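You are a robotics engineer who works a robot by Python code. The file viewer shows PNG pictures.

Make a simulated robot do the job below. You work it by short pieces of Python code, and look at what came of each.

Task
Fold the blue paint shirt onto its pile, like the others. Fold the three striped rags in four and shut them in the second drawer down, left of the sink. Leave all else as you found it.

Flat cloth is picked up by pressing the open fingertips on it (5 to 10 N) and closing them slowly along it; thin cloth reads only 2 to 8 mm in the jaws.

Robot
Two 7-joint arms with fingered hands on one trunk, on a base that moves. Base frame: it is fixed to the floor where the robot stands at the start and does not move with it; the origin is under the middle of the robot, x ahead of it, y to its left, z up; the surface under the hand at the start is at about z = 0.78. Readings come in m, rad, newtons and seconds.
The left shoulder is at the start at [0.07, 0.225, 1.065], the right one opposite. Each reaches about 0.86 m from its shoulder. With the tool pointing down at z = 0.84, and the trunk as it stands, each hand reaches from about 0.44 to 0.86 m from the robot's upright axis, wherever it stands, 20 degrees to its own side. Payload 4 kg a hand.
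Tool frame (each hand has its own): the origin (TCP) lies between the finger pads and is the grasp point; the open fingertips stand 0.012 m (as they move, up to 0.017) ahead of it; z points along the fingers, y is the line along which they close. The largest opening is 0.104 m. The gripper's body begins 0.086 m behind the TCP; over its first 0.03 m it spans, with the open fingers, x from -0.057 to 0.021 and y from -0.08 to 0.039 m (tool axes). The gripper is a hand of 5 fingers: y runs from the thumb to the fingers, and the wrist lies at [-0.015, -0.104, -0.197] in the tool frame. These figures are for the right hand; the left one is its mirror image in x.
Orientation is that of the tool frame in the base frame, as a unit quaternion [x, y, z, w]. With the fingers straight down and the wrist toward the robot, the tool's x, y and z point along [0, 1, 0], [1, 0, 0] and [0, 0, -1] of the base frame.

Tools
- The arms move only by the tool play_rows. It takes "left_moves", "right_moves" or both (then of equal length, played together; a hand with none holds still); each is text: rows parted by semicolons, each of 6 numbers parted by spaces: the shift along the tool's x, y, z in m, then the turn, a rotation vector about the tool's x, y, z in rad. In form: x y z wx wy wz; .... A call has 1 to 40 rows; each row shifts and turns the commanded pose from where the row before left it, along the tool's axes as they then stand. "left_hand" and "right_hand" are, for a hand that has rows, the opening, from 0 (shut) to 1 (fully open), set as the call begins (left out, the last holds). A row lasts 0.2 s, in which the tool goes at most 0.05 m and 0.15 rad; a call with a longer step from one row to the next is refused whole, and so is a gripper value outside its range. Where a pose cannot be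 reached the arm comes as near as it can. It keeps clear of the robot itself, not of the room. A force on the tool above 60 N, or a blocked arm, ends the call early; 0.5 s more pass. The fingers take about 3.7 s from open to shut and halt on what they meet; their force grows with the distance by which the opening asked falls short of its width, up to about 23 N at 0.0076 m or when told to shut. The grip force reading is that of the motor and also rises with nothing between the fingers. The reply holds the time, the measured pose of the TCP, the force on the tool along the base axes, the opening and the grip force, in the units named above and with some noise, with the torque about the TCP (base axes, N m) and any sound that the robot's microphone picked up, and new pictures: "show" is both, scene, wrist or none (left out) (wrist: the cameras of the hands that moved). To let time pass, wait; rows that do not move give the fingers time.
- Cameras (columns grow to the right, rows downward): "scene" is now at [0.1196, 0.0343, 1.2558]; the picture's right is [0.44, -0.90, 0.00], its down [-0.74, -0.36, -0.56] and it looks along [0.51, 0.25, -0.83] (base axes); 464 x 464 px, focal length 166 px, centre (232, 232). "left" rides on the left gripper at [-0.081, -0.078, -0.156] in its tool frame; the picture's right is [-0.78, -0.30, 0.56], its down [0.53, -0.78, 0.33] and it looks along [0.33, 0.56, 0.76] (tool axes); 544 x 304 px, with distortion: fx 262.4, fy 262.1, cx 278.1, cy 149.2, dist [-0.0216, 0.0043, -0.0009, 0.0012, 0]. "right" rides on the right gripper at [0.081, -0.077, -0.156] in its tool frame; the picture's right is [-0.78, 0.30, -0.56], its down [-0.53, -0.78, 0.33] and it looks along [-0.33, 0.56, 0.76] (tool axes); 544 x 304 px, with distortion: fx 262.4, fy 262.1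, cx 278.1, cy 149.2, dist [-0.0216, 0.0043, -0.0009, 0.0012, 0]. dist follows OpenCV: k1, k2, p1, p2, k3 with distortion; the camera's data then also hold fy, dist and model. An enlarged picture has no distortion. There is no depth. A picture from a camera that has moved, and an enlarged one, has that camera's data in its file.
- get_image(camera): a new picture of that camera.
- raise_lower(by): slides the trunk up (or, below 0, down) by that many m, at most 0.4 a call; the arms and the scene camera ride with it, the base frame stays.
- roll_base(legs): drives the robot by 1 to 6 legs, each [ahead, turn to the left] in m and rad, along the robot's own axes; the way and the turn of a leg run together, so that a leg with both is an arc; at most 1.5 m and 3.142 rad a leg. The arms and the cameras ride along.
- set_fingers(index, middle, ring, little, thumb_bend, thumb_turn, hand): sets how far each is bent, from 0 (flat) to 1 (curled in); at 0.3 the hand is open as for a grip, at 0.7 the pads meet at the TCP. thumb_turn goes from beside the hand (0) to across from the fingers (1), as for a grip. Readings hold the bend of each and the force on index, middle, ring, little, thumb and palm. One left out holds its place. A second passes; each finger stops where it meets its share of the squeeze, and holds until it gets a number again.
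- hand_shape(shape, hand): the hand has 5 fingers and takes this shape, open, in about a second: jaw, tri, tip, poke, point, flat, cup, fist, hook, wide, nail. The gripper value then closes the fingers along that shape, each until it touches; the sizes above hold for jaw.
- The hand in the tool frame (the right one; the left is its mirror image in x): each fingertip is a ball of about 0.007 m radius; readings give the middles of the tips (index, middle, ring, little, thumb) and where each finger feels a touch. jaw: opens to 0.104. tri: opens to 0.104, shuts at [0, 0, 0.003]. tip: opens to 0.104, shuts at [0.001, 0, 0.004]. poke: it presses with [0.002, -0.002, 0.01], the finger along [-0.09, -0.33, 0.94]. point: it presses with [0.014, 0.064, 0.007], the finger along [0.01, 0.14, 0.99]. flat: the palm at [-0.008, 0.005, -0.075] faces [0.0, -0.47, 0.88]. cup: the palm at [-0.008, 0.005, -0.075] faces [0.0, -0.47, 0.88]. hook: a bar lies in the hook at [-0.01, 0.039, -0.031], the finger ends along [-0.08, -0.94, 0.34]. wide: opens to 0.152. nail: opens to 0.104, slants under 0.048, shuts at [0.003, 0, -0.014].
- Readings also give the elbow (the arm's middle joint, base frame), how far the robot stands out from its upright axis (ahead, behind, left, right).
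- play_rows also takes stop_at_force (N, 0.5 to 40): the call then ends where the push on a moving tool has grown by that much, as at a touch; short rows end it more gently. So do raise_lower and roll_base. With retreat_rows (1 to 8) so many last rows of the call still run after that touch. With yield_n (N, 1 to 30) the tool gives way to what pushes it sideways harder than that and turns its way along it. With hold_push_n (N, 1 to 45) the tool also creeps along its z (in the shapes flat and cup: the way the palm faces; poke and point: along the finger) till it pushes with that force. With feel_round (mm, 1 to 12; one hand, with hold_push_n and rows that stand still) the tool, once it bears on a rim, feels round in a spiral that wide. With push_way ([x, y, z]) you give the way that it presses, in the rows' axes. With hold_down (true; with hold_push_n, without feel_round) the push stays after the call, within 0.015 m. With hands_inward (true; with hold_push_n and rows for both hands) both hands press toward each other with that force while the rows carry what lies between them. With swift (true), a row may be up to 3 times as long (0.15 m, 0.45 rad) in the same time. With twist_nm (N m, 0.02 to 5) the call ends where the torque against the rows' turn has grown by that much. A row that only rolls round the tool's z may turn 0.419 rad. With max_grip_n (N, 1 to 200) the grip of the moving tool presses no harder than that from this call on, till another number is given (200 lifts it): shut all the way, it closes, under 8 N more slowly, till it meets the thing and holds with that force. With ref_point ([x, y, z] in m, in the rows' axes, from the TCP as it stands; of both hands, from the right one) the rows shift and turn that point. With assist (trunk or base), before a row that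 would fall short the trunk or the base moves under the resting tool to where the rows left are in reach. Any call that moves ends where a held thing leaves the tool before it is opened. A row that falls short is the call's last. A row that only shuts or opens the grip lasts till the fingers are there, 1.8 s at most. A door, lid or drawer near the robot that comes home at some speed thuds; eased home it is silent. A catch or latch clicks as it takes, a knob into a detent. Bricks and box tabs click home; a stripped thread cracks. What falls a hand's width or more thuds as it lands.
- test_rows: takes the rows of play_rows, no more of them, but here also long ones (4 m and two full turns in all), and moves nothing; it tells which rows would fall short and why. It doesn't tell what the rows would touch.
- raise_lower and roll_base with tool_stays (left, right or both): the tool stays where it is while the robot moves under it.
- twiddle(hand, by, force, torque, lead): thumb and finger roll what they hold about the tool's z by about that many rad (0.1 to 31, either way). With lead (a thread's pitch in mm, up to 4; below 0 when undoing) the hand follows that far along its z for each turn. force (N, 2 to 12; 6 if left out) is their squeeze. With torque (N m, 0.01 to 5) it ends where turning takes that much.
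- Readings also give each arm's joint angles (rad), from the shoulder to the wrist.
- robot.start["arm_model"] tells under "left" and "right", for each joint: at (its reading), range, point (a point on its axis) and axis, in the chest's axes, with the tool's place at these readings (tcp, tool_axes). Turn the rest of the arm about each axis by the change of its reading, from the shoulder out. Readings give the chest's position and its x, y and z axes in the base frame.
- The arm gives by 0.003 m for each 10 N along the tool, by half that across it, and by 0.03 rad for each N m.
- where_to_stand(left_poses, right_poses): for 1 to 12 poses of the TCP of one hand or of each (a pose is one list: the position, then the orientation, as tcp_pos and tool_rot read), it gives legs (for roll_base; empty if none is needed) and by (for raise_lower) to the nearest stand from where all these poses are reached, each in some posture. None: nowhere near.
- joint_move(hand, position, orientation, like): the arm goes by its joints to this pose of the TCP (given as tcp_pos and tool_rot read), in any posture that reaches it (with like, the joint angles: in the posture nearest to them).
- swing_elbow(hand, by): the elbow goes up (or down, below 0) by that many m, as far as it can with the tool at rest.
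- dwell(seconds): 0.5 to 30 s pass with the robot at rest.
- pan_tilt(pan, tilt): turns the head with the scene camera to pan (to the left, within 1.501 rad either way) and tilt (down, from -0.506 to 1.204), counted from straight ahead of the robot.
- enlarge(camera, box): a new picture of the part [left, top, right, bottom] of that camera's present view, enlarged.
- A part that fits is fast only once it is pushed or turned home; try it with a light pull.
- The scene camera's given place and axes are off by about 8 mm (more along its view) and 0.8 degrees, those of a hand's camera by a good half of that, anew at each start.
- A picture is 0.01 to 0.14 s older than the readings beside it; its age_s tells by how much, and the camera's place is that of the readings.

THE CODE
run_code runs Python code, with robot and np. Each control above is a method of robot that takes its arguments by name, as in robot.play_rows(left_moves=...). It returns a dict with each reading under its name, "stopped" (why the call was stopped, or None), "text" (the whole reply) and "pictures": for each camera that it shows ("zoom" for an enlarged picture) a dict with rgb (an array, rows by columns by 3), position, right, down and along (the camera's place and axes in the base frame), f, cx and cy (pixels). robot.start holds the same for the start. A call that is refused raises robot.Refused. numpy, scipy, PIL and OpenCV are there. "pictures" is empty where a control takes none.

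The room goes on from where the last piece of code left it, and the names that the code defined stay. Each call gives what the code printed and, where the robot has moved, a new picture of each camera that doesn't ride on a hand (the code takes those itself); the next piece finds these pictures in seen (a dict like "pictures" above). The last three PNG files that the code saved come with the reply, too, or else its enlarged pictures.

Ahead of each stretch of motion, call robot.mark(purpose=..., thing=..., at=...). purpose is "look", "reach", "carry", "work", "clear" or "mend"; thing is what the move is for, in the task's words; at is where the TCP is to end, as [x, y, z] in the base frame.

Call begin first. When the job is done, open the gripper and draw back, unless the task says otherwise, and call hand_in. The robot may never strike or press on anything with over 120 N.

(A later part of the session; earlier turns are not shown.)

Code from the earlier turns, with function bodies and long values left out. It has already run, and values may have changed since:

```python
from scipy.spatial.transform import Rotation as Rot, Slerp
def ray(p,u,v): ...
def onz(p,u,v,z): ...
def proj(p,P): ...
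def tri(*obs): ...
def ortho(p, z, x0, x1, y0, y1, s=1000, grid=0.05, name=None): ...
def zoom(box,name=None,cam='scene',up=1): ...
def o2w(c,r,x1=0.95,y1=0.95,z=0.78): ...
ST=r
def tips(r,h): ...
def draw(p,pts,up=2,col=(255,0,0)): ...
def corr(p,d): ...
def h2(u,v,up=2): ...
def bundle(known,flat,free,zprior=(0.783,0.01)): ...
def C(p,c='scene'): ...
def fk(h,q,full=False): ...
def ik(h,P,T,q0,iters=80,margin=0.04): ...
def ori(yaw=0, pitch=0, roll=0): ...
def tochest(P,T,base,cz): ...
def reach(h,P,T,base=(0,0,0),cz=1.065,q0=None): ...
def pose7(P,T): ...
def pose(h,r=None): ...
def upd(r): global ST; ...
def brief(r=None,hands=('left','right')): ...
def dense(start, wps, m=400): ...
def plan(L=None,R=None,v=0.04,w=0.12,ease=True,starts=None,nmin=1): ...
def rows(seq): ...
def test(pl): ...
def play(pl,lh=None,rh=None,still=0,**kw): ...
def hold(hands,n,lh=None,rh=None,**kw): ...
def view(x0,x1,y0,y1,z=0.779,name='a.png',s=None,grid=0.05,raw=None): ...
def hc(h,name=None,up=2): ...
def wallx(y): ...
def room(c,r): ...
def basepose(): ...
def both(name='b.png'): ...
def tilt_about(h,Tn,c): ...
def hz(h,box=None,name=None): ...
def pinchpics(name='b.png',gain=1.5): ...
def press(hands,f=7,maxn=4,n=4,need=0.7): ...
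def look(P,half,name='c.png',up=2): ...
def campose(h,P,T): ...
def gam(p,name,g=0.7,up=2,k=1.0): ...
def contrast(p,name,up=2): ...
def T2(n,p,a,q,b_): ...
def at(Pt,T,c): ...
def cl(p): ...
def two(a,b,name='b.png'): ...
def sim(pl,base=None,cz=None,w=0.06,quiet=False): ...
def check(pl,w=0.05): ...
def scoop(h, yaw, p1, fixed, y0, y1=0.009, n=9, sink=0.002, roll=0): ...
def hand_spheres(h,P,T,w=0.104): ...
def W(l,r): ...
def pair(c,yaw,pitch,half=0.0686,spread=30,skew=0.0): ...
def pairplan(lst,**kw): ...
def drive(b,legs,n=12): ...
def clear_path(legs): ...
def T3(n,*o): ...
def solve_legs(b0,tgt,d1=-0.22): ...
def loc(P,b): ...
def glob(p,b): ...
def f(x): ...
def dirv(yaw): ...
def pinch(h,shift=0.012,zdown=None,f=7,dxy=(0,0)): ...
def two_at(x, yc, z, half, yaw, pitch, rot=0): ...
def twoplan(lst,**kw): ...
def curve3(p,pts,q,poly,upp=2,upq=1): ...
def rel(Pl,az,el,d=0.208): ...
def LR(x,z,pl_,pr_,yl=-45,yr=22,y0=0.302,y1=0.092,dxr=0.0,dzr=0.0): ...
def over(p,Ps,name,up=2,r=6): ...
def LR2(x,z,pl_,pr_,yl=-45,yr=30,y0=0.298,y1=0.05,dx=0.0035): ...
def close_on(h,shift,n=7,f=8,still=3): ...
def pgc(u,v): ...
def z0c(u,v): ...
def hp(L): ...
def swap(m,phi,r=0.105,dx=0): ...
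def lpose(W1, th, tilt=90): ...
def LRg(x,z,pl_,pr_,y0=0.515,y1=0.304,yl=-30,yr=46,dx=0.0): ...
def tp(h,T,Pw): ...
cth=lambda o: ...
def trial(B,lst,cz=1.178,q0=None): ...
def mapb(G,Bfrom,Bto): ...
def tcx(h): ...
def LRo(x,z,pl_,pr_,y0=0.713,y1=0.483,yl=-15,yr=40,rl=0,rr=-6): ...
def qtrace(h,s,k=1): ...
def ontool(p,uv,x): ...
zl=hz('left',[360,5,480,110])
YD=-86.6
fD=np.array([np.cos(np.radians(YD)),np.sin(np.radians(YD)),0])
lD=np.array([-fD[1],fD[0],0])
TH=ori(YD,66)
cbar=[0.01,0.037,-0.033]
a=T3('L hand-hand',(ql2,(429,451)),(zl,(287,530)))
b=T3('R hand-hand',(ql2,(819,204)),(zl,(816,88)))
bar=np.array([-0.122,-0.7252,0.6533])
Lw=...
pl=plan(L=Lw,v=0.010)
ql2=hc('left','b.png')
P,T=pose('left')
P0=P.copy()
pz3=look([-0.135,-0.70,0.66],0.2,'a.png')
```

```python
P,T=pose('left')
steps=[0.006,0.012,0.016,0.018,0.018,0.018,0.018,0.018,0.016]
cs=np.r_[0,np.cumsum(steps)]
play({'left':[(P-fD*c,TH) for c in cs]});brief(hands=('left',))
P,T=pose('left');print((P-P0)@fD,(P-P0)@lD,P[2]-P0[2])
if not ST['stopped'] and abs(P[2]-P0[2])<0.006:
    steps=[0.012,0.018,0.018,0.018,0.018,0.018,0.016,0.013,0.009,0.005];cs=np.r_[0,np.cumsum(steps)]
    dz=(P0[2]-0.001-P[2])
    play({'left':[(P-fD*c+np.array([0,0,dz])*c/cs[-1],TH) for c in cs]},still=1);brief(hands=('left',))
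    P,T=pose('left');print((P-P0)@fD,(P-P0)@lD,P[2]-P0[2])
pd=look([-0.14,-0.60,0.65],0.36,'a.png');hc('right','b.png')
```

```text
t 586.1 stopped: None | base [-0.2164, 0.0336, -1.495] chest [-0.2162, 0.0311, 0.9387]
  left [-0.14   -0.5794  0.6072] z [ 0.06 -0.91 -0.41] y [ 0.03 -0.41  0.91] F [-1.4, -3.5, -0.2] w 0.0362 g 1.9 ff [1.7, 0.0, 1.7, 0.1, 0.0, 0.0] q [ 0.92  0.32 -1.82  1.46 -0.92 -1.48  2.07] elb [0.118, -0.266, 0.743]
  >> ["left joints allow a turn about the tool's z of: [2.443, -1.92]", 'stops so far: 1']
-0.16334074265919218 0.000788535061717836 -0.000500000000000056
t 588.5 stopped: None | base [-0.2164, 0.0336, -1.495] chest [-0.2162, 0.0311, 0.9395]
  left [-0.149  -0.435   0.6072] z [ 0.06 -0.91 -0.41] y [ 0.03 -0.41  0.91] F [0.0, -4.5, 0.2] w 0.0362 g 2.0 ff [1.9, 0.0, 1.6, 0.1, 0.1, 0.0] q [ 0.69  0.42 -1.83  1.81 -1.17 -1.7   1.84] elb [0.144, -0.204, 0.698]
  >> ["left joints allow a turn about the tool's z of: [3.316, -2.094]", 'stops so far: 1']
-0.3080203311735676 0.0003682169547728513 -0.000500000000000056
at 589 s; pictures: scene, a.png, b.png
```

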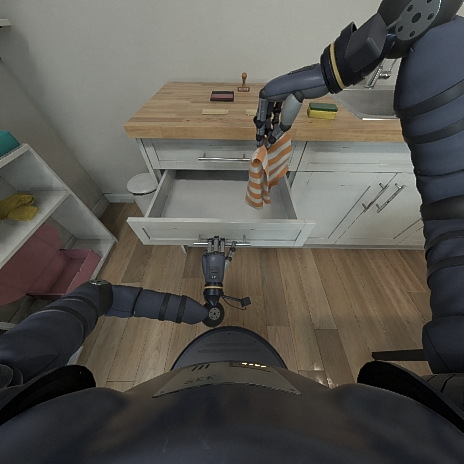

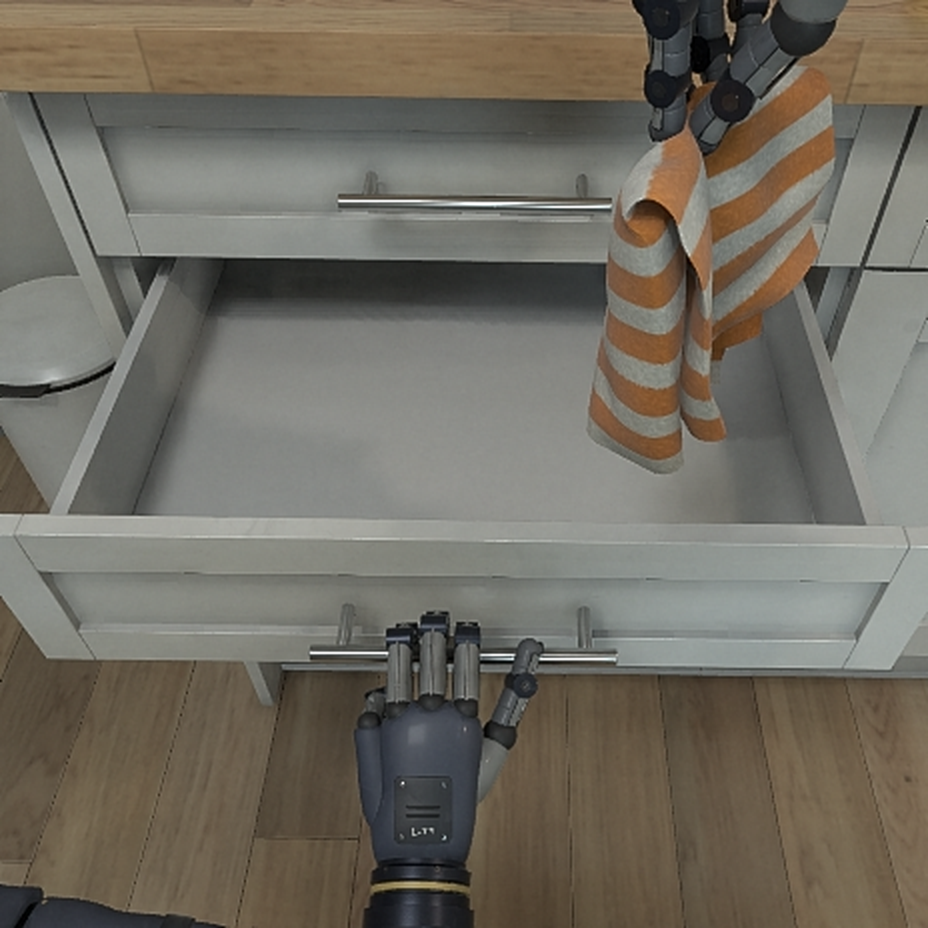

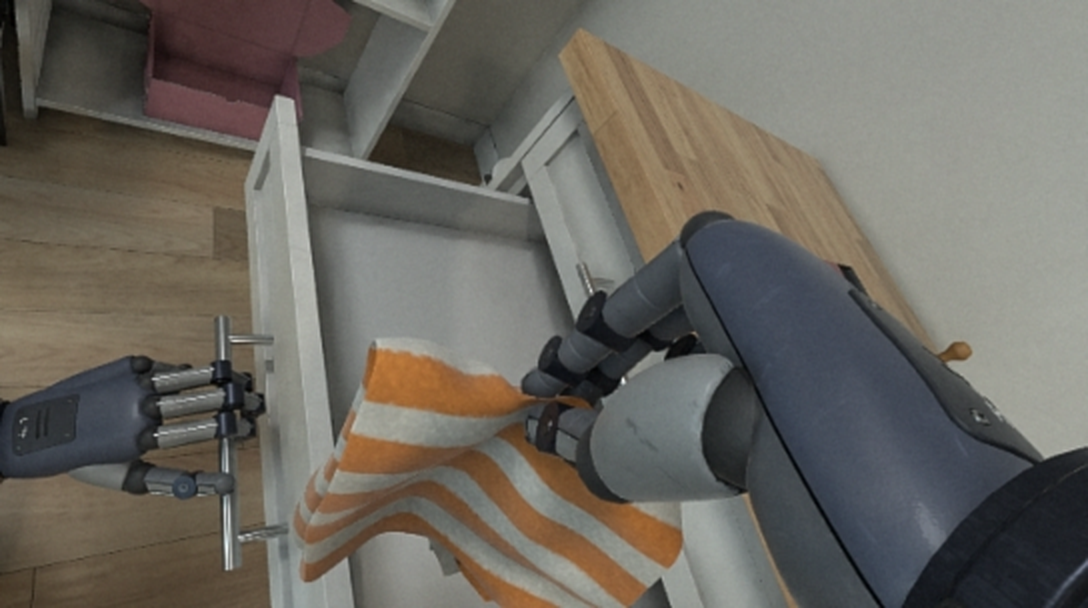

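```python
qr=hc('right')
O=np.array([-0.1356,-0.7265,0.0])
def uv(P): d=np.array(P)-O;return np.round([d@lD,d@fD,P[2]],4)
def wD(u,v,z): return O+u*lD+v*fD+np.array([0,0,z])
print('floor left edge');fl=curve3(pd,[(140,495),(165,428),(190,360)],qr,[(310,207),(430,224),(543,241)],2,2);print([uv(x) for x in fl])
print('left wall top inner');wl=curve3(pd,[(75,495),(110,415),(150,325)],qr,[(303,156),(420,180),(531,205)],2,2);print([uv(x) for x in wl])
zf=fl[:,2].mean();zw=wl[:,2].mean()
print('right floor',[uv(onz(pd,*h2(*p),zf)) for p in ((812,520),(770,370))],'right wall top',[uv(onz(pd,*h2(*p),zw)) for p in ((866,522),(795,300))])
for z in (0.722,0.728):print('panel top inner',z,[uv(onz(pd,*h2(*p),z)) for p in ((20,514),(900,527))],uv(onz(qr,*h2(294,100),z)),uv(onz(qr,*h2(352,600),z)))
print('top drawer lower edge',[uv(onz(pd,*h2(*p),0.728)) for p in ((100,256),(600,263))])
print('counter edge',[uv(onz(pd,*h2(*p),0.905)) for p in ((0,28),(600,36))],uv(onz(qr,*h2(559,55),0.905)))
print(uv(pose('right')[0]),uv(pose('left')[0]),uv([*basepose()[:2],0]))
```

```text
floor left edge
(140, 495) [ 0.1125 -0.5658  0.6341] 0.0003 [368. 215.]
(165, 428) [ 0.1062 -0.6252  0.6496] 0.0003 [421. 223.]
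(190, 360) [ 0.1046 -0.6989  0.6595] 0.0003 [476. 231.]
[array([ 0.2572, -0.1457,  0.6341]), array([ 0.2474, -0.0868,  0.6496]), array([ 0.2415, -0.0133,  0.6595])]
left wall top inner
(75, 495) [ 0.1088 -0.4958  0.7068] 0.0003 [327. 161.]
(110, 415) [ 0.1064 -0.5652  0.7157] 0.0002 [396. 175.]
(150, 325) [ 0.1054 -0.6584  0.7237] 0.0001 [474. 192.]
[array([ 0.2577, -0.2158,  0.7068]), array([ 0.2511, -0.1466,  0.7157]), array([ 0.2446, -0.0537,  0.7237])]
right floor [array([-0.2571, -0.1752,  0.6477]), array([-0.2547, -0.0003,  0.6477])] right wall top [array([-0.2611, -0.238 ,  0.7154]), array([-0.2594,  0.0031,  0.7154])]
panel top inner 0.722 [array([ 0.277 , -0.2468,  0.722 ]), array([-0.2782, -0.2479,  0.722 ])] [ 0.3153 -0.2474  0.722 ] [-0.1409 -0.2454  0.722 ]
panel top inner 0.728 [array([ 0.2725, -0.2522,  0.728 ]), array([-0.2747, -0.2533,  0.728 ])] [ 0.3082 -0.2494  0.728 ] [-0.141  -0.2475  0.728 ]
top drawer lower edge [array([0.3059, 0.0311, 0.728 ]), array([-0.1017,  0.0317,  0.728 ])]
counter edge [array([0.2975, 0.0036, 0.905 ]), array([-0.0852,  0.0064,  0.905 ])] [ 0.2736 -0.0541  0.905 ]
[-0.1038 -0.2567  0.9734] [ 0.0039 -0.2918  0.6072] [-0.0355 -0.761   0.    ]
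at 589 s; pictures: none, as the robot has not moved
```

```python
def droom(c,r,op=0.30):
    u,v,z=uv(c);d={}
    def box(lo,hi):
        w=np.maximum(np.array(lo)-[u,v,z],np.array([u,v,z])-np.array(hi));return (np.linalg.norm(np.maximum(w,0)) if w.max()>0 else w.max())-r
    d['cab']=min(box([-2,0.03,0.728],[0.33,0.7,0.91]),box([-2,0.03,0],[-0.27,0.7,0.91]),box([0.27,0.03,0],[0.33,0.7,0.91]))
    d['counter']=box([-2,0.0,0.865],[0.34,0.7,0.91])
    d['bar1']=box([-0.1,-0.006,0.788],[0.1,0.03,0.802])
    d['panel']=box([-0.315,0.028-op,0.585],[0.315,0.052-op,0.728])
    d['walls']=min(box([0.252,0.05-op,0.6],[0.275,0.1,0.715]),box([-0.275,0.05-op,0.6],[-0.255,0.1,0.715]))
    return d
def dsim(pl,w,op=0.30,base=None,cz=None):
    base=base or basepose();cz=cz or ST['chest position'][2];Rz=Rot.from_euler('z',base[2]).as_matrix();o=np.array([base[0],base[1],cz]);ok=True
    for h,s in pl.items():
        q=np.array(ST[h+'_joint angles']);mn={}
        for i,(P,T) in enumerate(s):
            q,e=reach(h,P,T,base,cz,q);pts=fk(h,q,True)[2]@Rz.T+o
            arm=[(pts[3]+(pts[5]-pts[3])*a,0.055 if a==0 else 0.048) for a in (0,.25,.5,.75)]
            for j,(c,r) in enumerate(hand_spheres(h,P,T,w)+arm):
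                for k,d in droom(c,r,op).items():
                    if k not in mn or d<mn[k][0]: mn[k]=(round(float(d),3),i,j)
        print(h,'drawer room',mn);ok&=all(v[0]>0.006 for v in mn.values())
    return ok
G1=(wD(0.003,-0.200,0.81),ori(YD,10))
pl=plan(R=[(wD(-0.04,-0.205,0.915),ori(YD+22,11)),G1],v=0.028,w=0.11)
lay=[(wD(0.003,-0.195,0.765),ori(YD,10)),(wD(0.003,-0.135,0.70),ori(YD,4)),(wD(0.003,-0.065,0.65),ori(YD,-5))]
pa={'right':pl['right']+plan(R=lay,starts={'right':G1},v=0.02)['right'][1:]}
qtrace('right',pa['right'],3)
if dsim(pa,0.01) and check(pa,w=W(0.06,0.01)):
    robot.mark(purpose='carry',thing='orange striped rag',at=[float(x) for x in lay[-1][0]])
    play(pl,still=2);brief(hands=('right',))
    pd=look(wD(0,-0.15,0.70),0.30,'a.png');qr=hc('right','b.png')
```

```text
0 [-0.254 -0.476  0.973] 0.0 [ 1.49  0.64 -0.77  1.84  1.54 -1.48  0.2 ]
3 [-0.223 -0.506  0.957] 0.0 [ 1.53  0.56 -0.89  1.84  1.28 -1.48  0.5 ]
6 [-0.188 -0.524  0.915] 0.0 [ 1.54  0.43 -1.06  1.85  0.98 -1.57  0.89]
9 [-0.155 -0.526  0.842] 0.0 [ 1.48  0.28 -1.22  1.83  0.74 -1.71  1.24]
12 [-0.144 -0.527  0.801] 0.0 [ 1.42  0.23 -1.29  1.8   0.65 -1.74  1.36]
15 [-0.144 -0.541  0.746] 0.0 [ 1.34  0.24 -1.35  1.74  0.59 -1.63  1.36]
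18 [-0.141 -0.582  0.708] 0.0 [ 1.31  0.21 -1.37  1.52  0.61 -1.49  1.27]
21 [-0.139 -0.626  0.672] 0.0 [ 1.3   0.12 -1.35  1.21  0.69 -1.34  1.12]
24 [-0.136 -0.661  0.65 ] 0.0 [ 1.31  0.   -1.33  0.89  0.78 -1.23  0.94]
right drawer room {'cab': (0.04, 24, 6), 'counter': (0.094, 24, 9), 'bar1': (0.035, 24, 6), 'panel': (0.037, 17, 8), 'walls': (0.121, 22, 14)}
right err 0.0003 at 11/24 {'wall': (1.062, 24, 12), 'shelf': (0.865, 11, 12), 'tips': (0.532, 23, 0), 'table': (0.434, 24, 12)} q end [ 1.31  0.   -1.33  0.89  0.78 -1.23  0.94]
hands apart 0.107 at row 16 (0,3)
24 rows: ['every row is in reach']
t 592.3 stopped: None | base [-0.2164, 0.0335, -1.495] chest [-0.216, 0.031, 0.9385]
  right [-0.1436 -0.5261  0.8101] z [ 0.01 -0.18 -0.98] y [ 0.06 -0.98  0.18] F [-0.6, -2.1, 2.3] w 0.0 g 23.1 ff [0.0, 0.1, 0.1, 0.0, 0.0, 0.1] q [ 1.43  0.22 -1.27  1.79  0.65 -1.76  1.34] elb [-0.465, -0.383, 0.9]
  >> ["right joints allow a turn about the tool's z of: [2.094, -3.491]", 'stops so far: 1']
at 593 s; pictures: scene, a.png, b.png
```

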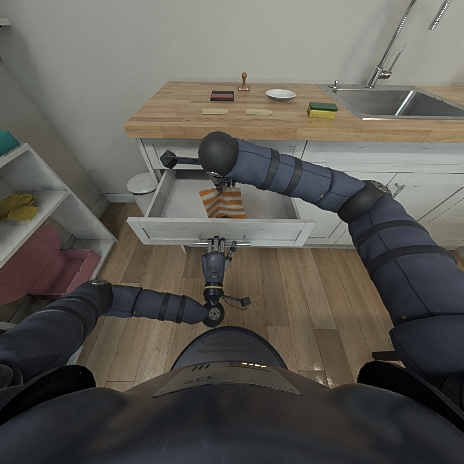

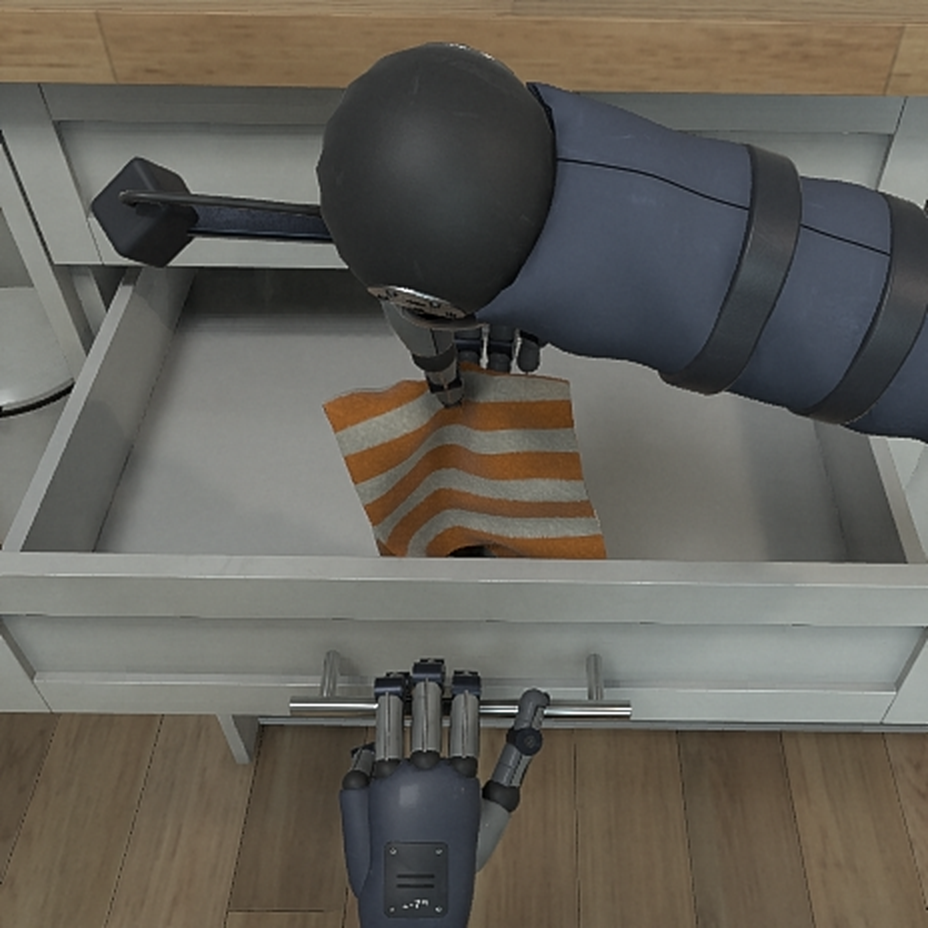

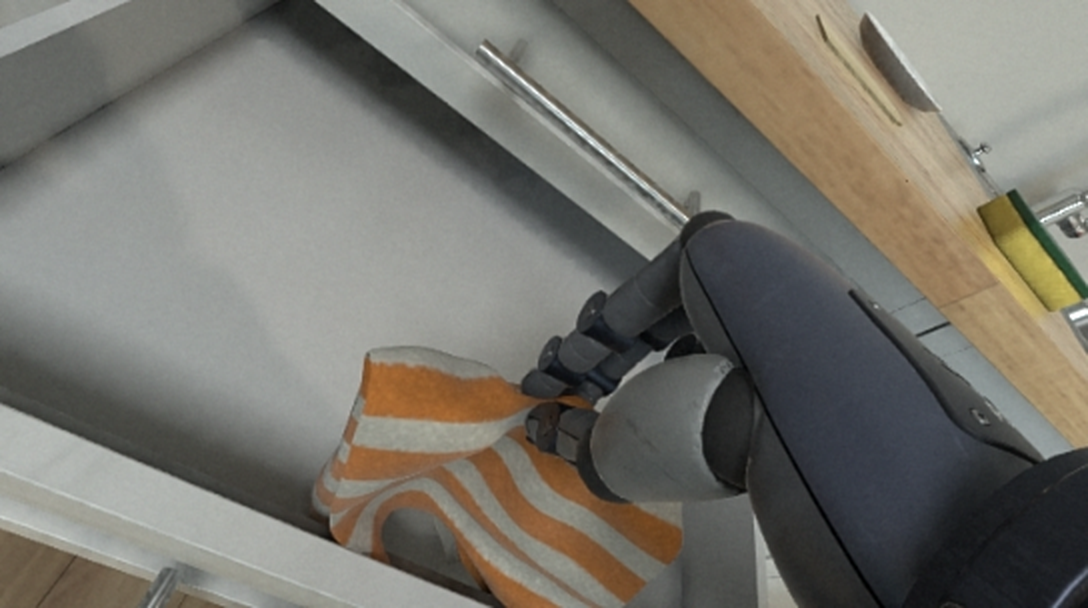

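```python
for z in (0.60,0.61,0.62,0.63,0.64,0.65):
    print(z,'scene L',[uv(onz(pd,*h2(*p),z))[0] for p in ((95,547),(135,440),(180,315))],'hand L',[uv(onz(qr,*h2(*p),z))[0] for p in ((5,165),(140,87),(270,7))],'scene R',[uv(onz(pd,*h2(*p),z))[0] for p in ((847,560),(820,445))])
for z in (0.69,0.70,0.71,0.72):
    print(z,'top scene L',[uv(onz(pd,*h2(*p),z))[0] for p in ((22,548),(135,285))],'hand L',[uv(onz(qr,*h2(*p),z))[0] for p in ((3,56),(118,2))],'R',[uv(onz(pd,*h2(*p),z))[0] for p in ((906,560),(868,440))])
for nm,a,b in (('near top',(324,404),(366,354)),('far top',(569,381),(683,540))): print(uv(T2(nm,pd,a,qr,b)))
```

```text
0.6 scene L [np.float64(0.2767), np.float64(0.2761), np.float64(0.2767)] hand L [np.float64(0.2772), np.float64(0.2769), np.float64(0.2807)] scene R [np.float64(-0.2782), np.float64(-0.2807)]
0.61 scene L [np.float64(0.271), np.float64(0.2703), np.float64(0.2709)] hand L [np.float64(0.2717), np.float64(0.2714), np.float64(0.2751)] scene R [np.float64(-0.2737), np.float64(-0.2761)]
0.62 scene L [np.float64(0.2652), np.float64(0.2646), np.float64(0.2652)] hand L [np.float64(0.2662), np.float64(0.2659), np.float64(0.2695)] scene R [np.float64(-0.2691), np.float64(-0.2715)]
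0.63 scene L [np.float64(0.2594), np.float64(0.2588), np.float64(0.2594)] hand L [np.float64(0.2607), np.float64(0.2604), np.float64(0.2639)] scene R [np.float64(-0.2646), np.float64(-0.267)]
0.64 scene L [np.float64(0.2536), np.float64(0.253), np.float64(0.2536)] hand L [np.float64(0.2552), np.float64(0.2549), np.float64(0.2583)] scene R [np.float64(-0.2601), np.float64(-0.2624)]
0.65 scene L [np.float64(0.2479), np.float64(0.2473), np.float64(0.2479)] hand L [np.float64(0.2496), np.float64(0.2494), np.float64(0.2527)] scene R [np.float64(-0.2555), np.float64(-0.2578)]
0.69 top scene L [np.float64(0.269), np.float64(0.2685)] hand L [np.float64(0.2691), np.float64(0.2718)] R [np.float64(-0.2739), np.float64(-0.2734)]
0.7 top scene L [np.float64(0.2622), np.float64(0.2617)] hand L [np.float64(0.262), np.float64(0.2646)] R [np.float64(-0.2685), np.float64(-0.268)]
0.71 top scene L [np.float64(0.2555), np.float64(0.255)] hand L [np.float64(0.2549), np.float64(0.2574)] R [np.float64(-0.2632), np.float64(-0.2627)]
0.72 top scene L [np.float64(0.2487), np.float64(0.2482)] hand L [np.float64(0.2478), np.float64(0.2502)] R [np.float64(-0.2578), np.float64(-0.2573)]
near top [-0.0801 -0.5108  0.8018] 0.0
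[ 0.0681 -0.212   0.8018]
far top [-0.206  -0.5084  0.8211] 0.0048
[-0.0574 -0.2219  0.8211]
at 593 s; pictures: none, as the robot has not moved
```

```python
lay=[(wD(0.0,-0.192,0.778),ori(YD,8)),(wD(0.0,-0.135,0.725),ori(YD,2)),(wD(0.0,-0.078,0.682),ori(YD,-4)),(wD(0.0,-0.062,0.668),ori(YD,-5))]
pl=plan(R=lay,v=0.018)
if dsim(pl,0.01) and check(pl,w=W(0.06,0.01)):
    play(pl,still=1);brief(hands=('right',))
    pd=look(wD(0,-0.12,0.66),0.18,'a.png');qr=hc('right','b.png')
```

```text
right drawer room {'cab': (0.037, 13, 6), 'counter': (0.078, 13, 9), 'bar1': (0.018, 13, 6), 'panel': (0.052, 3, 3), 'walls': (0.131, 12, 14)}
right err 0.0002 at 11/13 {'wall': (1.061, 0, 12), 'shelf': (0.863, 0, 12), 'tips': (0.533, 0, 0), 'table': (0.439, 13, 12)} q end [ 1.33  0.01 -1.3   0.89  0.78 -1.26  0.92]
hands apart 0.122 at row 3 (4,3)
13 rows: ['every row is in reach']
t 595.9 stopped: None | base [-0.2164, 0.0335, -1.495] chest [-0.216, 0.031, 0.9389]
  right [-0.1387 -0.6645  0.6673] z [-0.    0.09 -1.  ] y [ 0.06 -0.99 -0.09] F [1.0, -0.3, 0.8] w 0.0 g 23.3 ff [0.0, 0.0, 0.0, 0.0, 0.1, 0.1] q [ 1.33  0.01 -1.3   0.89  0.78 -1.26  0.92] elb [-0.395, -0.375, 0.865]
  >> ["right joints allow a turn about the tool's z of: [0.524, -1.047]", 'stops so far: 1']
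at 596 s; pictures: scene, a.png, b.png
```

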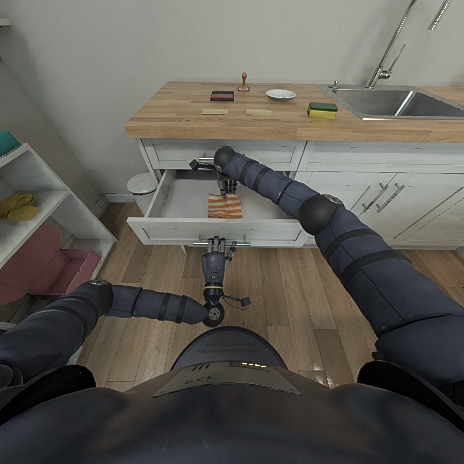

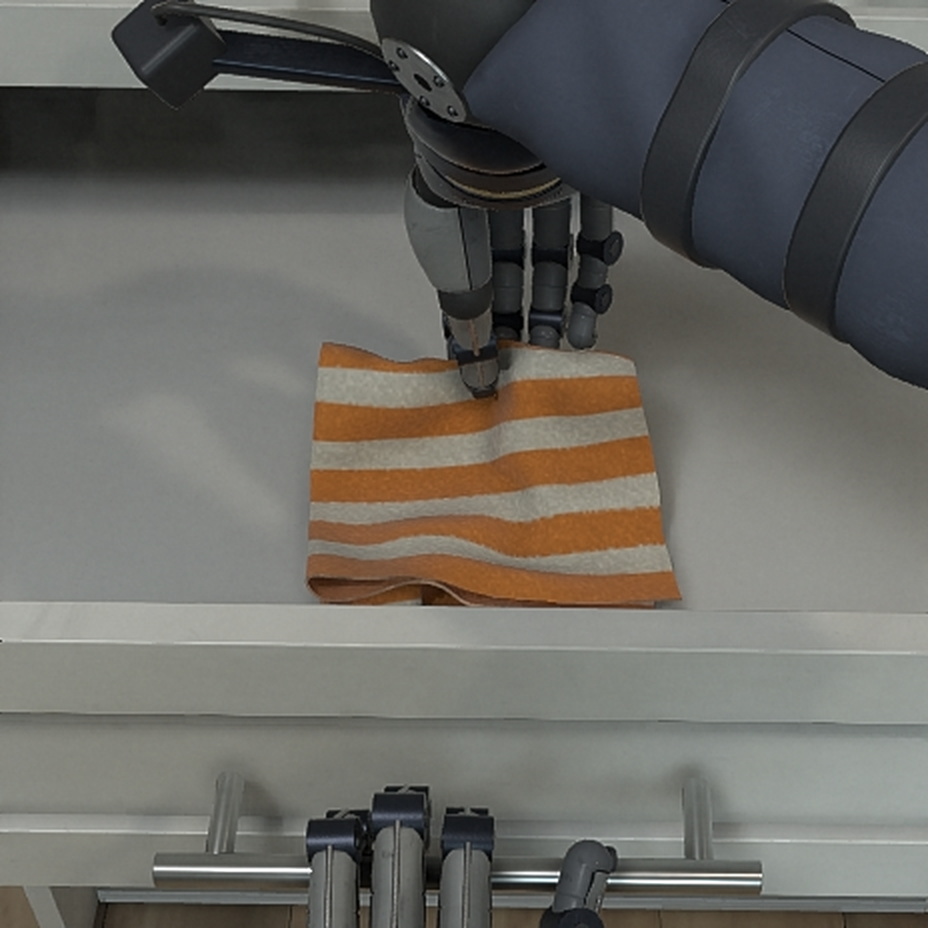

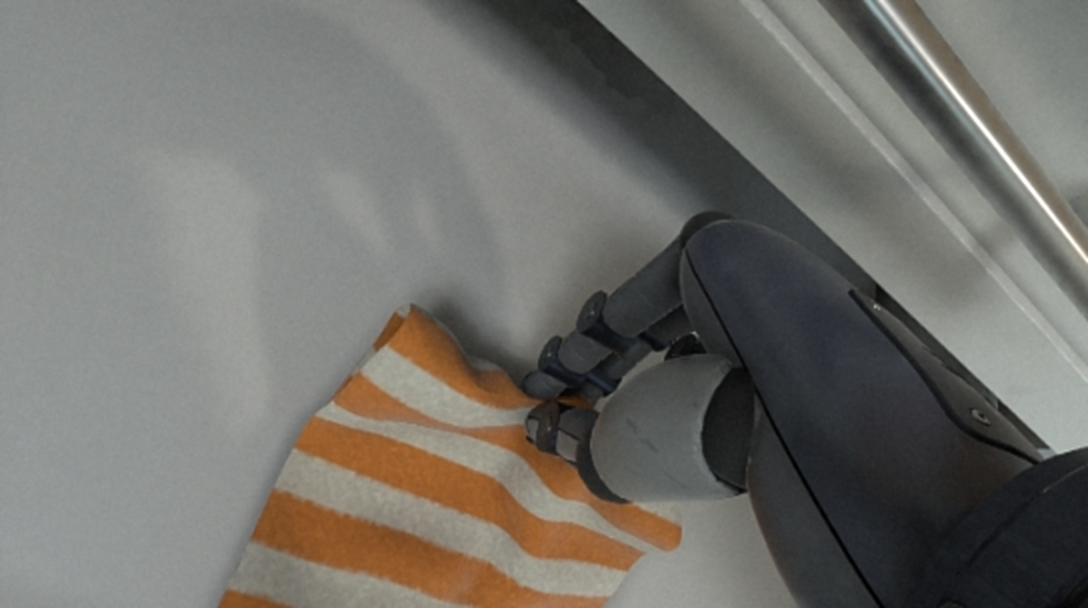

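```python
for nm,a,b in (('b7/6',(313,440),(296,448)),('b6/5',(311,470),(272,490)),('b5/4',(309,501),(252,540)),('b4/3',(308,520),(226,590)),('fold',(323,343),(411,305))): print(uv(T2(nm,pd,a,qr,b)))
print([uv(onz(pd,*h2(*p),0.645)) for p in ((306,583),(682,599))])
```

```text
b7/6 [-0.0765 -0.6152  0.6622] 0.0027
[ 0.0656 -0.1076  0.6622]
b6/5 [-0.0775 -0.6032  0.6577] 0.0023
[ 0.0653 -0.1196  0.6577]
b5/4 [-0.0797 -0.5901  0.6543] 0.0009
[ 0.0639 -0.1329  0.6543]
b4/3 [-0.0813 -0.5779  0.6562] 0.0011
[ 0.063  -0.1451  0.6562]
fold [-0.0767 -0.6654  0.6702] 0.0004
[ 0.0624 -0.0575  0.6702]
[array([ 0.0618, -0.1672,  0.645 ]), array([-0.0814, -0.1729,  0.645 ])]
at 596 s; pictures: none, as the robot has not moved
```

```python
P,T=pose('right');th=P+T@np.array([0,-0.007,0.004]);s=[(P,T)];n=7
for k in range(1,n+1):
    a=k/n;Tn=ori(YD,-5+11*a);yo=-0.007-0.017*min(1,k/6)
    s.append((th+np.array([0,0,-0.006*min(1,a*2.5)])+fD*0.003*a-Tn@np.array([0,yo,0.004]),Tn))
pl={'right':s}
if dsim(pl,0.035):
    robot.mark(purpose='clear',thing='orange striped rag',at=[float(x) for x in wD(0,-0.10,0.78)])
    play(pl,rh=0.31,still=1);brief(hands=('right',));print([uv(x) for x in tips(ST,'right')[[0,4]]])
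    pd=look(wD(0,-0.10,0.66),0.14,'a.png');qr=hc('right','b.png')
```

```text
right drawer room {'cab': (0.027, 6, 5), 'counter': (0.079, 0, 9), 'bar1': (0.016, 6, 6), 'panel': (0.076, 7, 15), 'walls': (0.118, 7, 14)}
t 597.7 stopped: None | base [-0.2164, 0.0335, -1.495] chest [-0.2162, 0.031, 0.9389]
  right [-0.1374 -0.6828  0.6647] z [ 0.01 -0.1  -0.99] y [ 0.06 -0.99  0.1 ] F [0.3, -1.4, 2.4] w 0.0312 g 0.0 ff [0.0, 0.1, 0.0, 0.0, 0.0, 0.0] q [ 1.29  0.05 -1.35  1.    0.6  -1.16  1.06] elb [-0.409, -0.374, 0.853]
  >> ["right joints allow a turn about the tool's z of: [0.698, -1.222]", 'stops so far: 1']
[array([ 0.0069, -0.0208,  0.663 ]), array([ 0.0007, -0.0668,  0.659 ])]
at 598 s; pictures: scene, a.png, b.png
```

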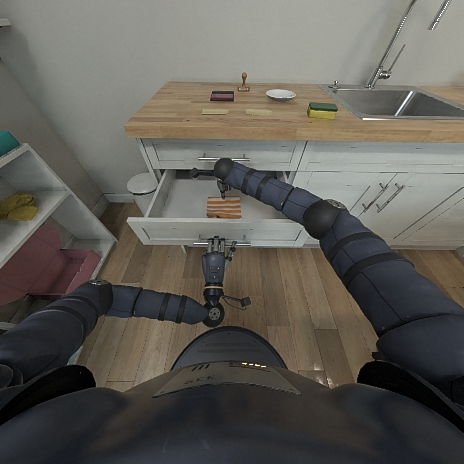

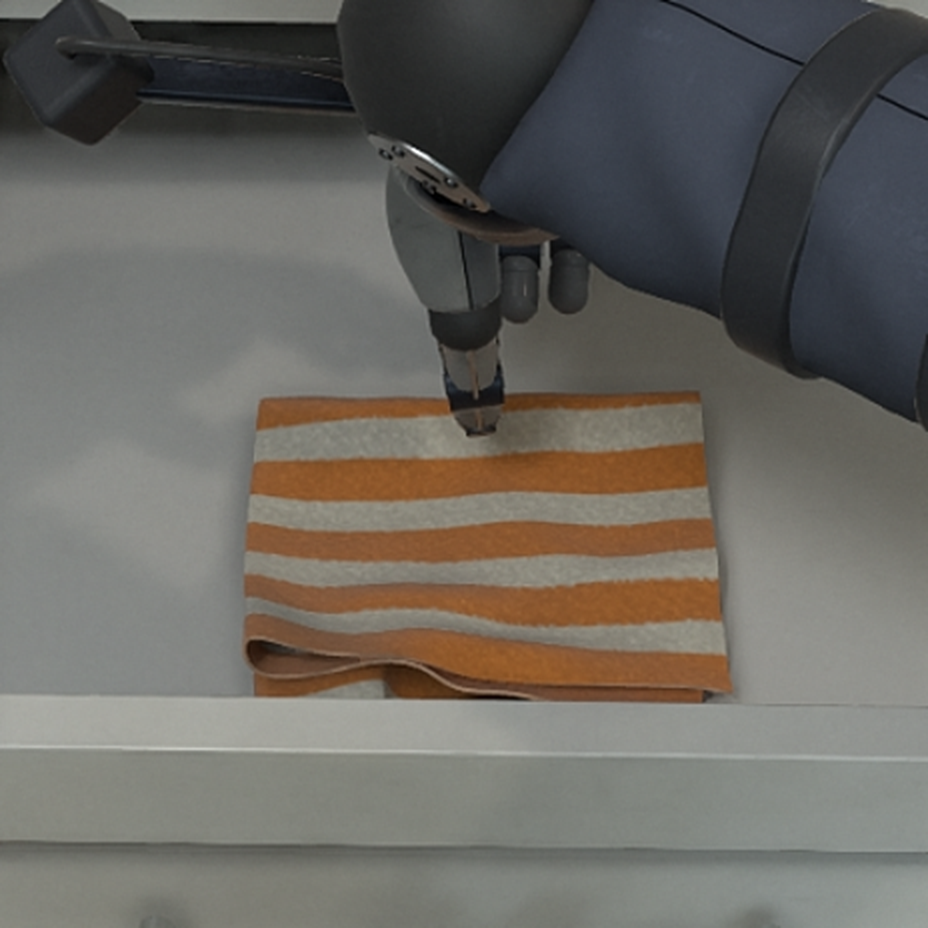

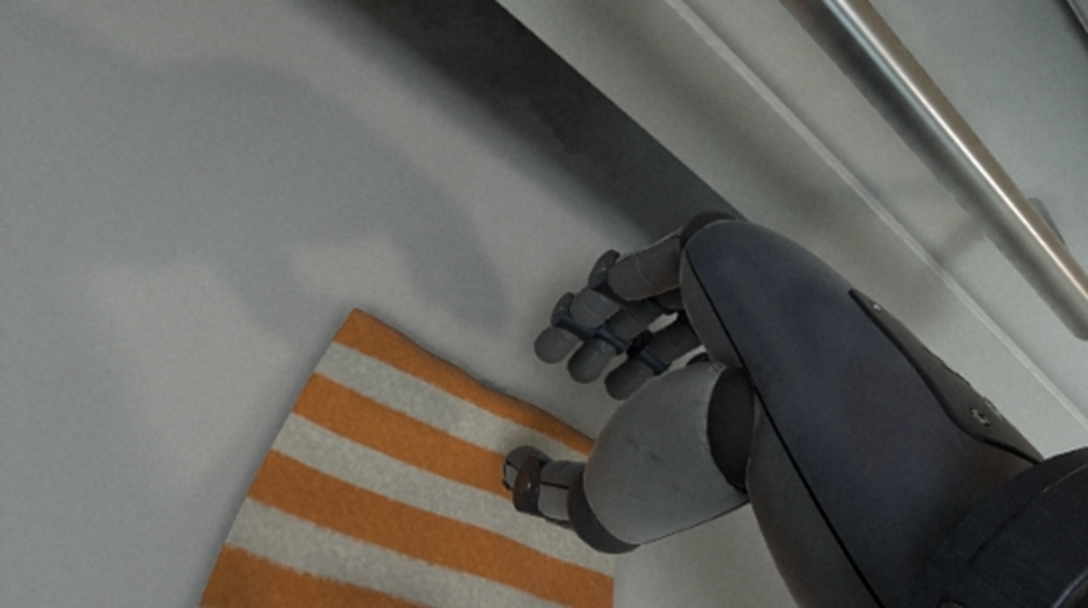

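```python
Bn=np.array(basepose());legs2=[[0.0,0.35-Bn[2]],[0.27,0.0]];S2=drive(Bn,legs2)[-1];print(S2)
gR=(np.array([0.597,0.155,0.95]),ori(90,-3));gL=(np.array([0.54,0.387,0.95]),ori(-90,3))
tR=mapb(gR,S2,Bn);tL=mapb(gL,S2,Bn);tR=(tR[0]-[0,0,0.14],tR[1]);tL=(tL[0]-[0,0,0.14],tL[1]);print(uv(tR[0]),uv(tL[0]))
PL,TLc=pose('left')
L=[(PL+fD*0.003+[0,0,0.014],TH),(PL+fD*0.000+[0,0,0.036],TH),(PL-fD*0.02+lD*0.02+[0,0,0.085],ori(YD-8,60)),(wD(0.07,-0.31,0.785),ori(YD-50,35)),tL]
R=[(wD(0,-0.055,0.682),ori(YD,7)),(wD(-0.005,-0.085,0.715),ori(YD+3,7)),(wD(-0.04,-0.135,0.765),ori(YD+15,5)),(wD(-0.13,-0.20,0.80),ori(YD+45,0)),tR]
pl=plan(L=L,R=R,v=0.03,w=0.125)
qtrace('left',pl['left'],2);qtrace('right',pl['right'],4)
print(dsim({'right':pl['right']},0.035),dsim({'left':pl['left'][4:]},0.04));check(pl,w=W(0.05,0.035))
for h,G in (('left',gL),('right',gR)):
    q=np.array(ST[h+'_joint angles'])
    for P,T in pl[h]: q,e=reach(h,P,T,Bn,0.94,q)
    for dz,p in ((0,None),(-0.08,None),(-0.157,None),(-0.155,-20 if h=='left' else 20)):
        q,e=reach(h,G[0]+[0,0,dz],G[1] if p is None else ori(-90 if h=='left' else 90,p),S2,1.08,q);print(h,round(float(e),4),np.round(q,2))
```

```text
[0.0374 0.1236 0.35  ]
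[-0.1884 -0.2217  0.81  ] [ 0.0495 -0.1999  0.81  ]
0 [-0.149 -0.435  0.608] 0.0 [ 0.69  0.42 -1.83  1.81 -1.17 -1.71  1.83]
2 [-0.149 -0.437  0.633] 0.0 [ 0.72  0.44 -1.81  1.89 -1.16 -1.71  1.78]
4 [-0.144 -0.426  0.664] 0.0 [ 0.77  0.52 -1.81  2.06 -1.1  -1.67  1.71]
6 [-0.127 -0.413  0.7  ] 0.0 [ 0.87  0.69 -1.82  2.3  -0.97 -1.53  1.67]
8 [-0.11  -0.413  0.732] 0.0 [ 1.07  0.93 -1.81  2.46 -0.72 -1.2   1.68]
10 [-0.094 -0.413  0.762] 0.005 [ 1.33  1.14 -1.81  2.47 -0.41 -0.75  1.66]
12 [-0.085 -0.413  0.782] 0.0 [ 1.67  1.23 -1.94  2.41  0.05 -0.36  1.41]
14 [-0.084 -0.416  0.791] 0.0 [ 2.17  1.09 -2.39  2.28  0.44 -0.05  1.14]
16 [-0.085 -0.431  0.799] 0.0 [ 2.33  0.88 -2.53  2.1   0.11  0.26  1.51]
18 [-0.087 -0.455  0.805] 0.0 [ 2.31  0.71 -2.51  1.87  0.05  0.56  1.55]
20 [-0.09  -0.485  0.808] 0.0 [ 2.24  0.52 -2.47  1.58  0.    0.86  1.53]
22 [-0.097 -0.518  0.81 ] 0.0 [ 2.14  0.34 -2.44  1.27 -0.04  1.15  1.48]
23 [-0.098 -0.524  0.81 ] 0.0 [ 2.12  0.31 -2.44  1.2  -0.05  1.21  1.47]
0 [-0.137 -0.683  0.665] 0.0 [ 1.29  0.05 -1.35  1.    0.59 -1.16  1.06]
4 [-0.159 -0.62   0.739] 0.0 [ 1.35  0.27 -1.3   1.46  0.69 -1.35  1.04]
8 [-0.219 -0.566  0.783] 0.0 [ 1.38  0.53 -1.21  1.74  0.98 -1.32  0.73]
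12 [-0.272 -0.537  0.799] 0.0 [ 1.38  0.71 -1.14  1.8   1.29 -1.28  0.32]
16 [-0.305 -0.525  0.805] 0.0 [ 1.37  0.79 -1.09  1.78  1.48 -1.3   0.02]
20 [-0.33  -0.518  0.809] 0.0 [ 1.36  0.82 -1.06  1.73  1.63 -1.36 -0.25]
23 [-0.337 -0.516  0.81 ] 0.0 [ 1.37  0.81 -1.05  1.69  1.69 -1.4  -0.38]
right drawer room {'cab': (0.028, 0, 5), 'counter': (0.069, 3, 7), 'bar1': (0.014, 1, 6), 'panel': (0.065, 11, 3), 'walls': (0.093, 23, 3)}
left drawer room {'cab': (0.157, 19, 11), 'counter': (0.131, 19, 10), 'bar1': (0.156, 19, 2), 'panel': (0.006, 0, 0), 'walls': (0.161, 13, 8)}
True False
left err 0.0053 at 10/23 {'wall': (0.635, 12, 13), 'shelf': (0.446, 13, 13), 'tips': (0.446, 16, 3), 'table': (0.068, 8, 13)} q end [ 2.12  0.31 -2.44  1.2  -0.05  1.21  1.47]
right err 0.0002 at 23/23 {'wall': (1.064, 0, 12), 'shelf': (0.894, 2, 12), 'tips': (0.535, 0, 0), 'table': (0.436, 0, 12)} q end [ 1.37  0.81 -1.05  1.69  1.69 -1.4  -0.38]
hands apart 0.119 at row 23 (5,4)
23 rows: ['every row is in reach']
left 0.0001 [ 2.11  0.3  -2.44  1.2  -0.05  1.21  1.47]
left 0.0 [ 1.98  0.3  -2.46  1.22 -0.07  1.09  1.39]
left 0.0 [ 1.83  0.28 -2.46  1.17 -0.08  1.    1.3 ]
left 0.0002 [ 1.96  0.12 -2.52  1.29 -0.43  0.86  1.69]
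right 0.0002 [ 1.36  0.81 -1.06  1.69  1.69 -1.4  -0.38]
right 0.0002 [ 1.22  0.84 -1.1   1.71  1.61 -1.25 -0.44]
right 0.0002 [ 1.09  0.83 -1.15  1.68  1.53 -1.12 -0.51]
right 0.0 [ 0.83  0.95 -0.97  1.69  1.89 -0.82 -0.91]
at 598 s; pictures: scene
```

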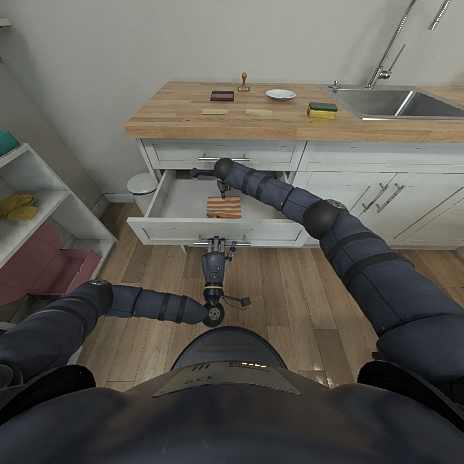

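```python
L=[(PL+fD*0.003+[0,0,0.014],TH),(PL+fD*0.000+[0,0,0.036],TH),(PL-fD*0.018+lD*0.005+[0,0,0.10],ori(YD,50)),(wD(0.03,-0.275,0.785),ori(YD-8,22)),(wD(0.05,-0.23,0.805),ori(YD-55,6)),tL]
R=[(wD(0,-0.057,0.680),ori(YD,7)),(wD(-0.005,-0.085,0.71),ori(YD+3,7)),(wD(-0.05,-0.135,0.755),ori(YD+15,5)),(wD(-0.13,-0.185,0.79),ori(YD+35,1)),(wD(-0.175,-0.21,0.805),ori(YD+55,-1)),tR]
pl=plan(L=L,R=R,v=0.03,w=0.13)
qtrace('left',pl['left'],2)
print(dsim({'right':pl['right']},0.035),dsim({'left':pl['left'][5:]},0.04));ok=check(pl,w=W(0.05,0.035))
print([ (i,uv(p).tolist()) for i,(p,t) in enumerate(pl['left'][:10])])
```

```text
0 [-0.149 -0.435  0.608] 0.0 [ 0.69  0.42 -1.83  1.81 -1.17 -1.71  1.83]
2 [-0.149 -0.436  0.634] 0.0 [ 0.72  0.44 -1.81  1.89 -1.16 -1.71  1.78]
4 [-0.148 -0.424  0.676] 0.0 [ 0.76  0.48 -1.74  2.14 -0.97 -1.72  1.59]
6 [-0.143 -0.418  0.724] 0.0 [ 0.84  0.5  -1.56  2.37 -0.6  -1.77  1.38]
8 [-0.129 -0.438  0.769] 0.0 [ 0.98  0.53 -1.24  2.42 -0.   -1.76  1.24]
10 [-0.118 -0.456  0.789] 0.0 [ 1.06  0.6  -1.05  2.34  0.44 -1.63  1.07]
12 [-0.11  -0.47   0.797] 0.0 [ 1.11  0.7  -0.97  2.23  0.76 -1.39  0.79]
14 [-0.102 -0.483  0.802] 0.0 [ 1.16  0.73 -0.95  2.07  1.08 -1.26  0.43]
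16 [-0.099 -0.494  0.805] 0.0 [ 1.22  0.69 -0.95  1.87  1.36 -1.27  0.06]
18 [-0.099 -0.504  0.807] 0.0 [ 1.24  0.64 -0.93  1.7   1.56 -1.32 -0.3 ]
20 [-0.098 -0.513  0.809] 0.0 [ 1.28  0.56 -0.93  1.52  1.71 -1.44 -0.63]
22 [-0.098 -0.52   0.81 ] 0.0 [ 1.33  0.46 -0.94  1.32  1.8  -1.6  -0.92]
24 [-0.098 -0.524  0.81 ] 0.0 [ 1.36  0.4  -0.96  1.2   1.84 -1.7  -1.08]
right drawer room {'cab': (0.028, 0, 5), 'counter': (0.072, 3, 7), 'bar1': (0.016, 0, 6), 'panel': (0.063, 10, 3), 'walls': (0.093, 24, 3)}
left drawer room {'cab': (0.157, 19, 11), 'counter': (0.131, 19, 10), 'bar1': (0.154, 16, 2), 'panel': (0.01, 0, 0), 'walls': (0.167, 18, 14)}
True True
left err 0.0002 at 6/24 {'wall': (0.729, 14, 13), 'shelf': (0.574, 15, 13), 'tips': (0.46, 21, 3), 'table': (0.113, 13, 13)} q end [ 1.36  0.4  -0.96  1.2   1.84 -1.7  -1.08]
right err 0.0003 at 23/24 {'wall': (1.064, 0, 12), 'shelf': (0.895, 2, 12), 'tips': (0.535, 0, 0), 'table': (0.436, 0, 12)} q end [ 1.37  0.82 -1.07  1.69  1.7  -1.39 -0.38]
hands apart 0.081 at row 7 (6,12)
24 rows: ['every row is in reach']
[(0, [0.0036, -0.2921, 0.6075]), (1, [0.0036, -0.2894, 0.6181]), (2, [0.0036, -0.2904, 0.6341]), (3, [0.0039, -0.2944, 0.6528]), (4, [0.0056, -0.3028, 0.676]), (5, [0.0079, -0.3095, 0.7001]), (6, [0.0111, -0.3079, 0.7236]), (7, [0.0167, -0.2993, 0.7479]), (8, [0.0233, -0.2876, 0.7695]), (9, [0.029, -0.2769, 0.7834])]
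at 598 s; pictures: scene
```

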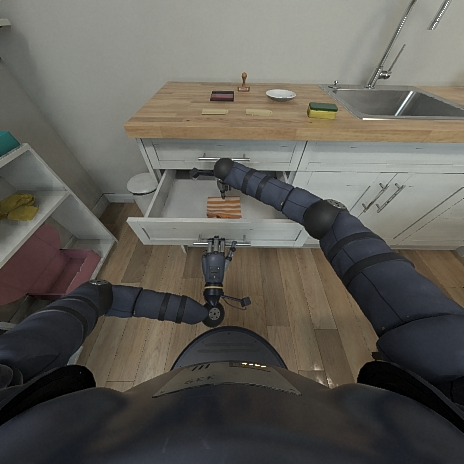

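```python
L=[(PL+fD*0.002+[0,0,0.013],TH),(PL-fD*0.003+[0,0,0.034],TH),(PL-fD*0.028+lD*0.005+[0,0,0.095],ori(YD,54)),(wD(0.03,-0.28,0.787),ori(YD-8,22)),(wD(0.05,-0.23,0.805),ori(YD-55,6)),tL]
pl=plan(L=L,R=R,v=0.028,w=0.13)
if dsim({'right':pl['right']},0.035) and check(pl,w=W(0.05,0.035)):
    robot.mark(purpose='clear',thing='second drawer',at=[float(x) for x in tL[0]])
    play(pl);brief()
    if not ST['stopped']:
        robot.mark(purpose='reach',thing='green and red striped rags',at=[0.57,0.27,0.80])
        upd(robot.raise_lower(by=0.14));upd(robot.hand_shape(shape='jaw',hand='left'));brief()
    pd=look(wD(0,-0.15,0.70),0.34,'a.png');both('b.png')
```

```text
right drawer room {'cab': (0.028, 0, 5), 'counter': (0.072, 3, 7), 'bar1': (0.016, 0, 6), 'panel': (0.063, 10, 3), 'walls': (0.093, 25, 3)}
left err 0.0003 at 7/25 {'wall': (0.731, 15, 13), 'shelf': (0.576, 15, 13), 'tips': (0.46, 22, 3), 'table': (0.113, 14, 13)} q end [ 1.36  0.4  -0.95  1.2   1.83 -1.7  -1.08]
right err 0.0003 at 24/25 {'wall': (1.064, 0, 12), 'shelf': (0.895, 2, 12), 'tips': (0.535, 0, 0), 'table': (0.436, 0, 12)} q end [ 1.37  0.82 -1.07  1.69  1.7  -1.39 -0.38]
hands apart 0.085 at row 8 (6,12)
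25 rows: ['every row is in reach']
t 603.2 stopped: None | base [-0.2164, 0.0336, -1.495] chest [-0.2162, 0.0314, 0.9391]
  left [-0.099  -0.5213  0.811 ] z [-0.05  0.01 -1.  ] y [-0.96  0.27  0.05] F [1.0, 1.0, -0.2] w 0.036 g 0.1 ff [0.0, 0.0, 0.1, 0.1, 0.0, 0.1] q [ 1.34  0.38 -0.9   1.21  1.8  -1.73 -1.07] elb [0.146, -0.318, 0.879]
  right [-0.3373 -0.5163  0.8099] z [-0.05  0.02 -1.  ] y [ 0.96 -0.27 -0.05] F [1.0, -0.9, 1.9] w 0.0312 g 0.0 ff [0.0, 0.0, 0.1, 0.1, 0.0, 0.1] q [ 1.39  0.82 -1.09  1.68  1.71 -1.38 -0.39] elb [-0.646, -0.308, 0.905]
  >> ["left joints allow a turn about the tool's z of: [1.396, -4.363]", "right joints allow a turn about the tool's z of: [3.665, -2.443]", 'stops so far: 1']
t 606.4 stopped: None | base [-0.2164, 0.0336, -1.495] chest [-0.2163, 0.0313, 1.076]
  left [-0.0997 -0.522   0.9505] z [-0.05  0.01 -1.  ] y [-0.96  0.27  0.05] F [-1.0, -0.2, 0.6] w 0.0984 g 0.1 ff [0.0, 0.1, 0.0, 0.0, 0.0, 0.0] q [ 1.35  0.39 -0.92  1.2   1.81 -1.72 -1.07] elb [0.146, -0.318, 1.02]
  right [-0.3372 -0.5167  0.9498] z [-0.05  0.02 -1.  ] y [ 0.96 -0.27 -0.05] F [0.3, -0.6, 1.6] w 0.0312 g 0.1 ff [0.0, 0.0, 0.0, 0.0, 0.0, 0.0] q [ 1.4   0.82 -1.09  1.68  1.71 -1.39 -0.38] elb [-0.6461, -0.309, 1.043]
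  >> ['stops so far: 1']
at 606 s; pictures: scene, a.png, b.png
```

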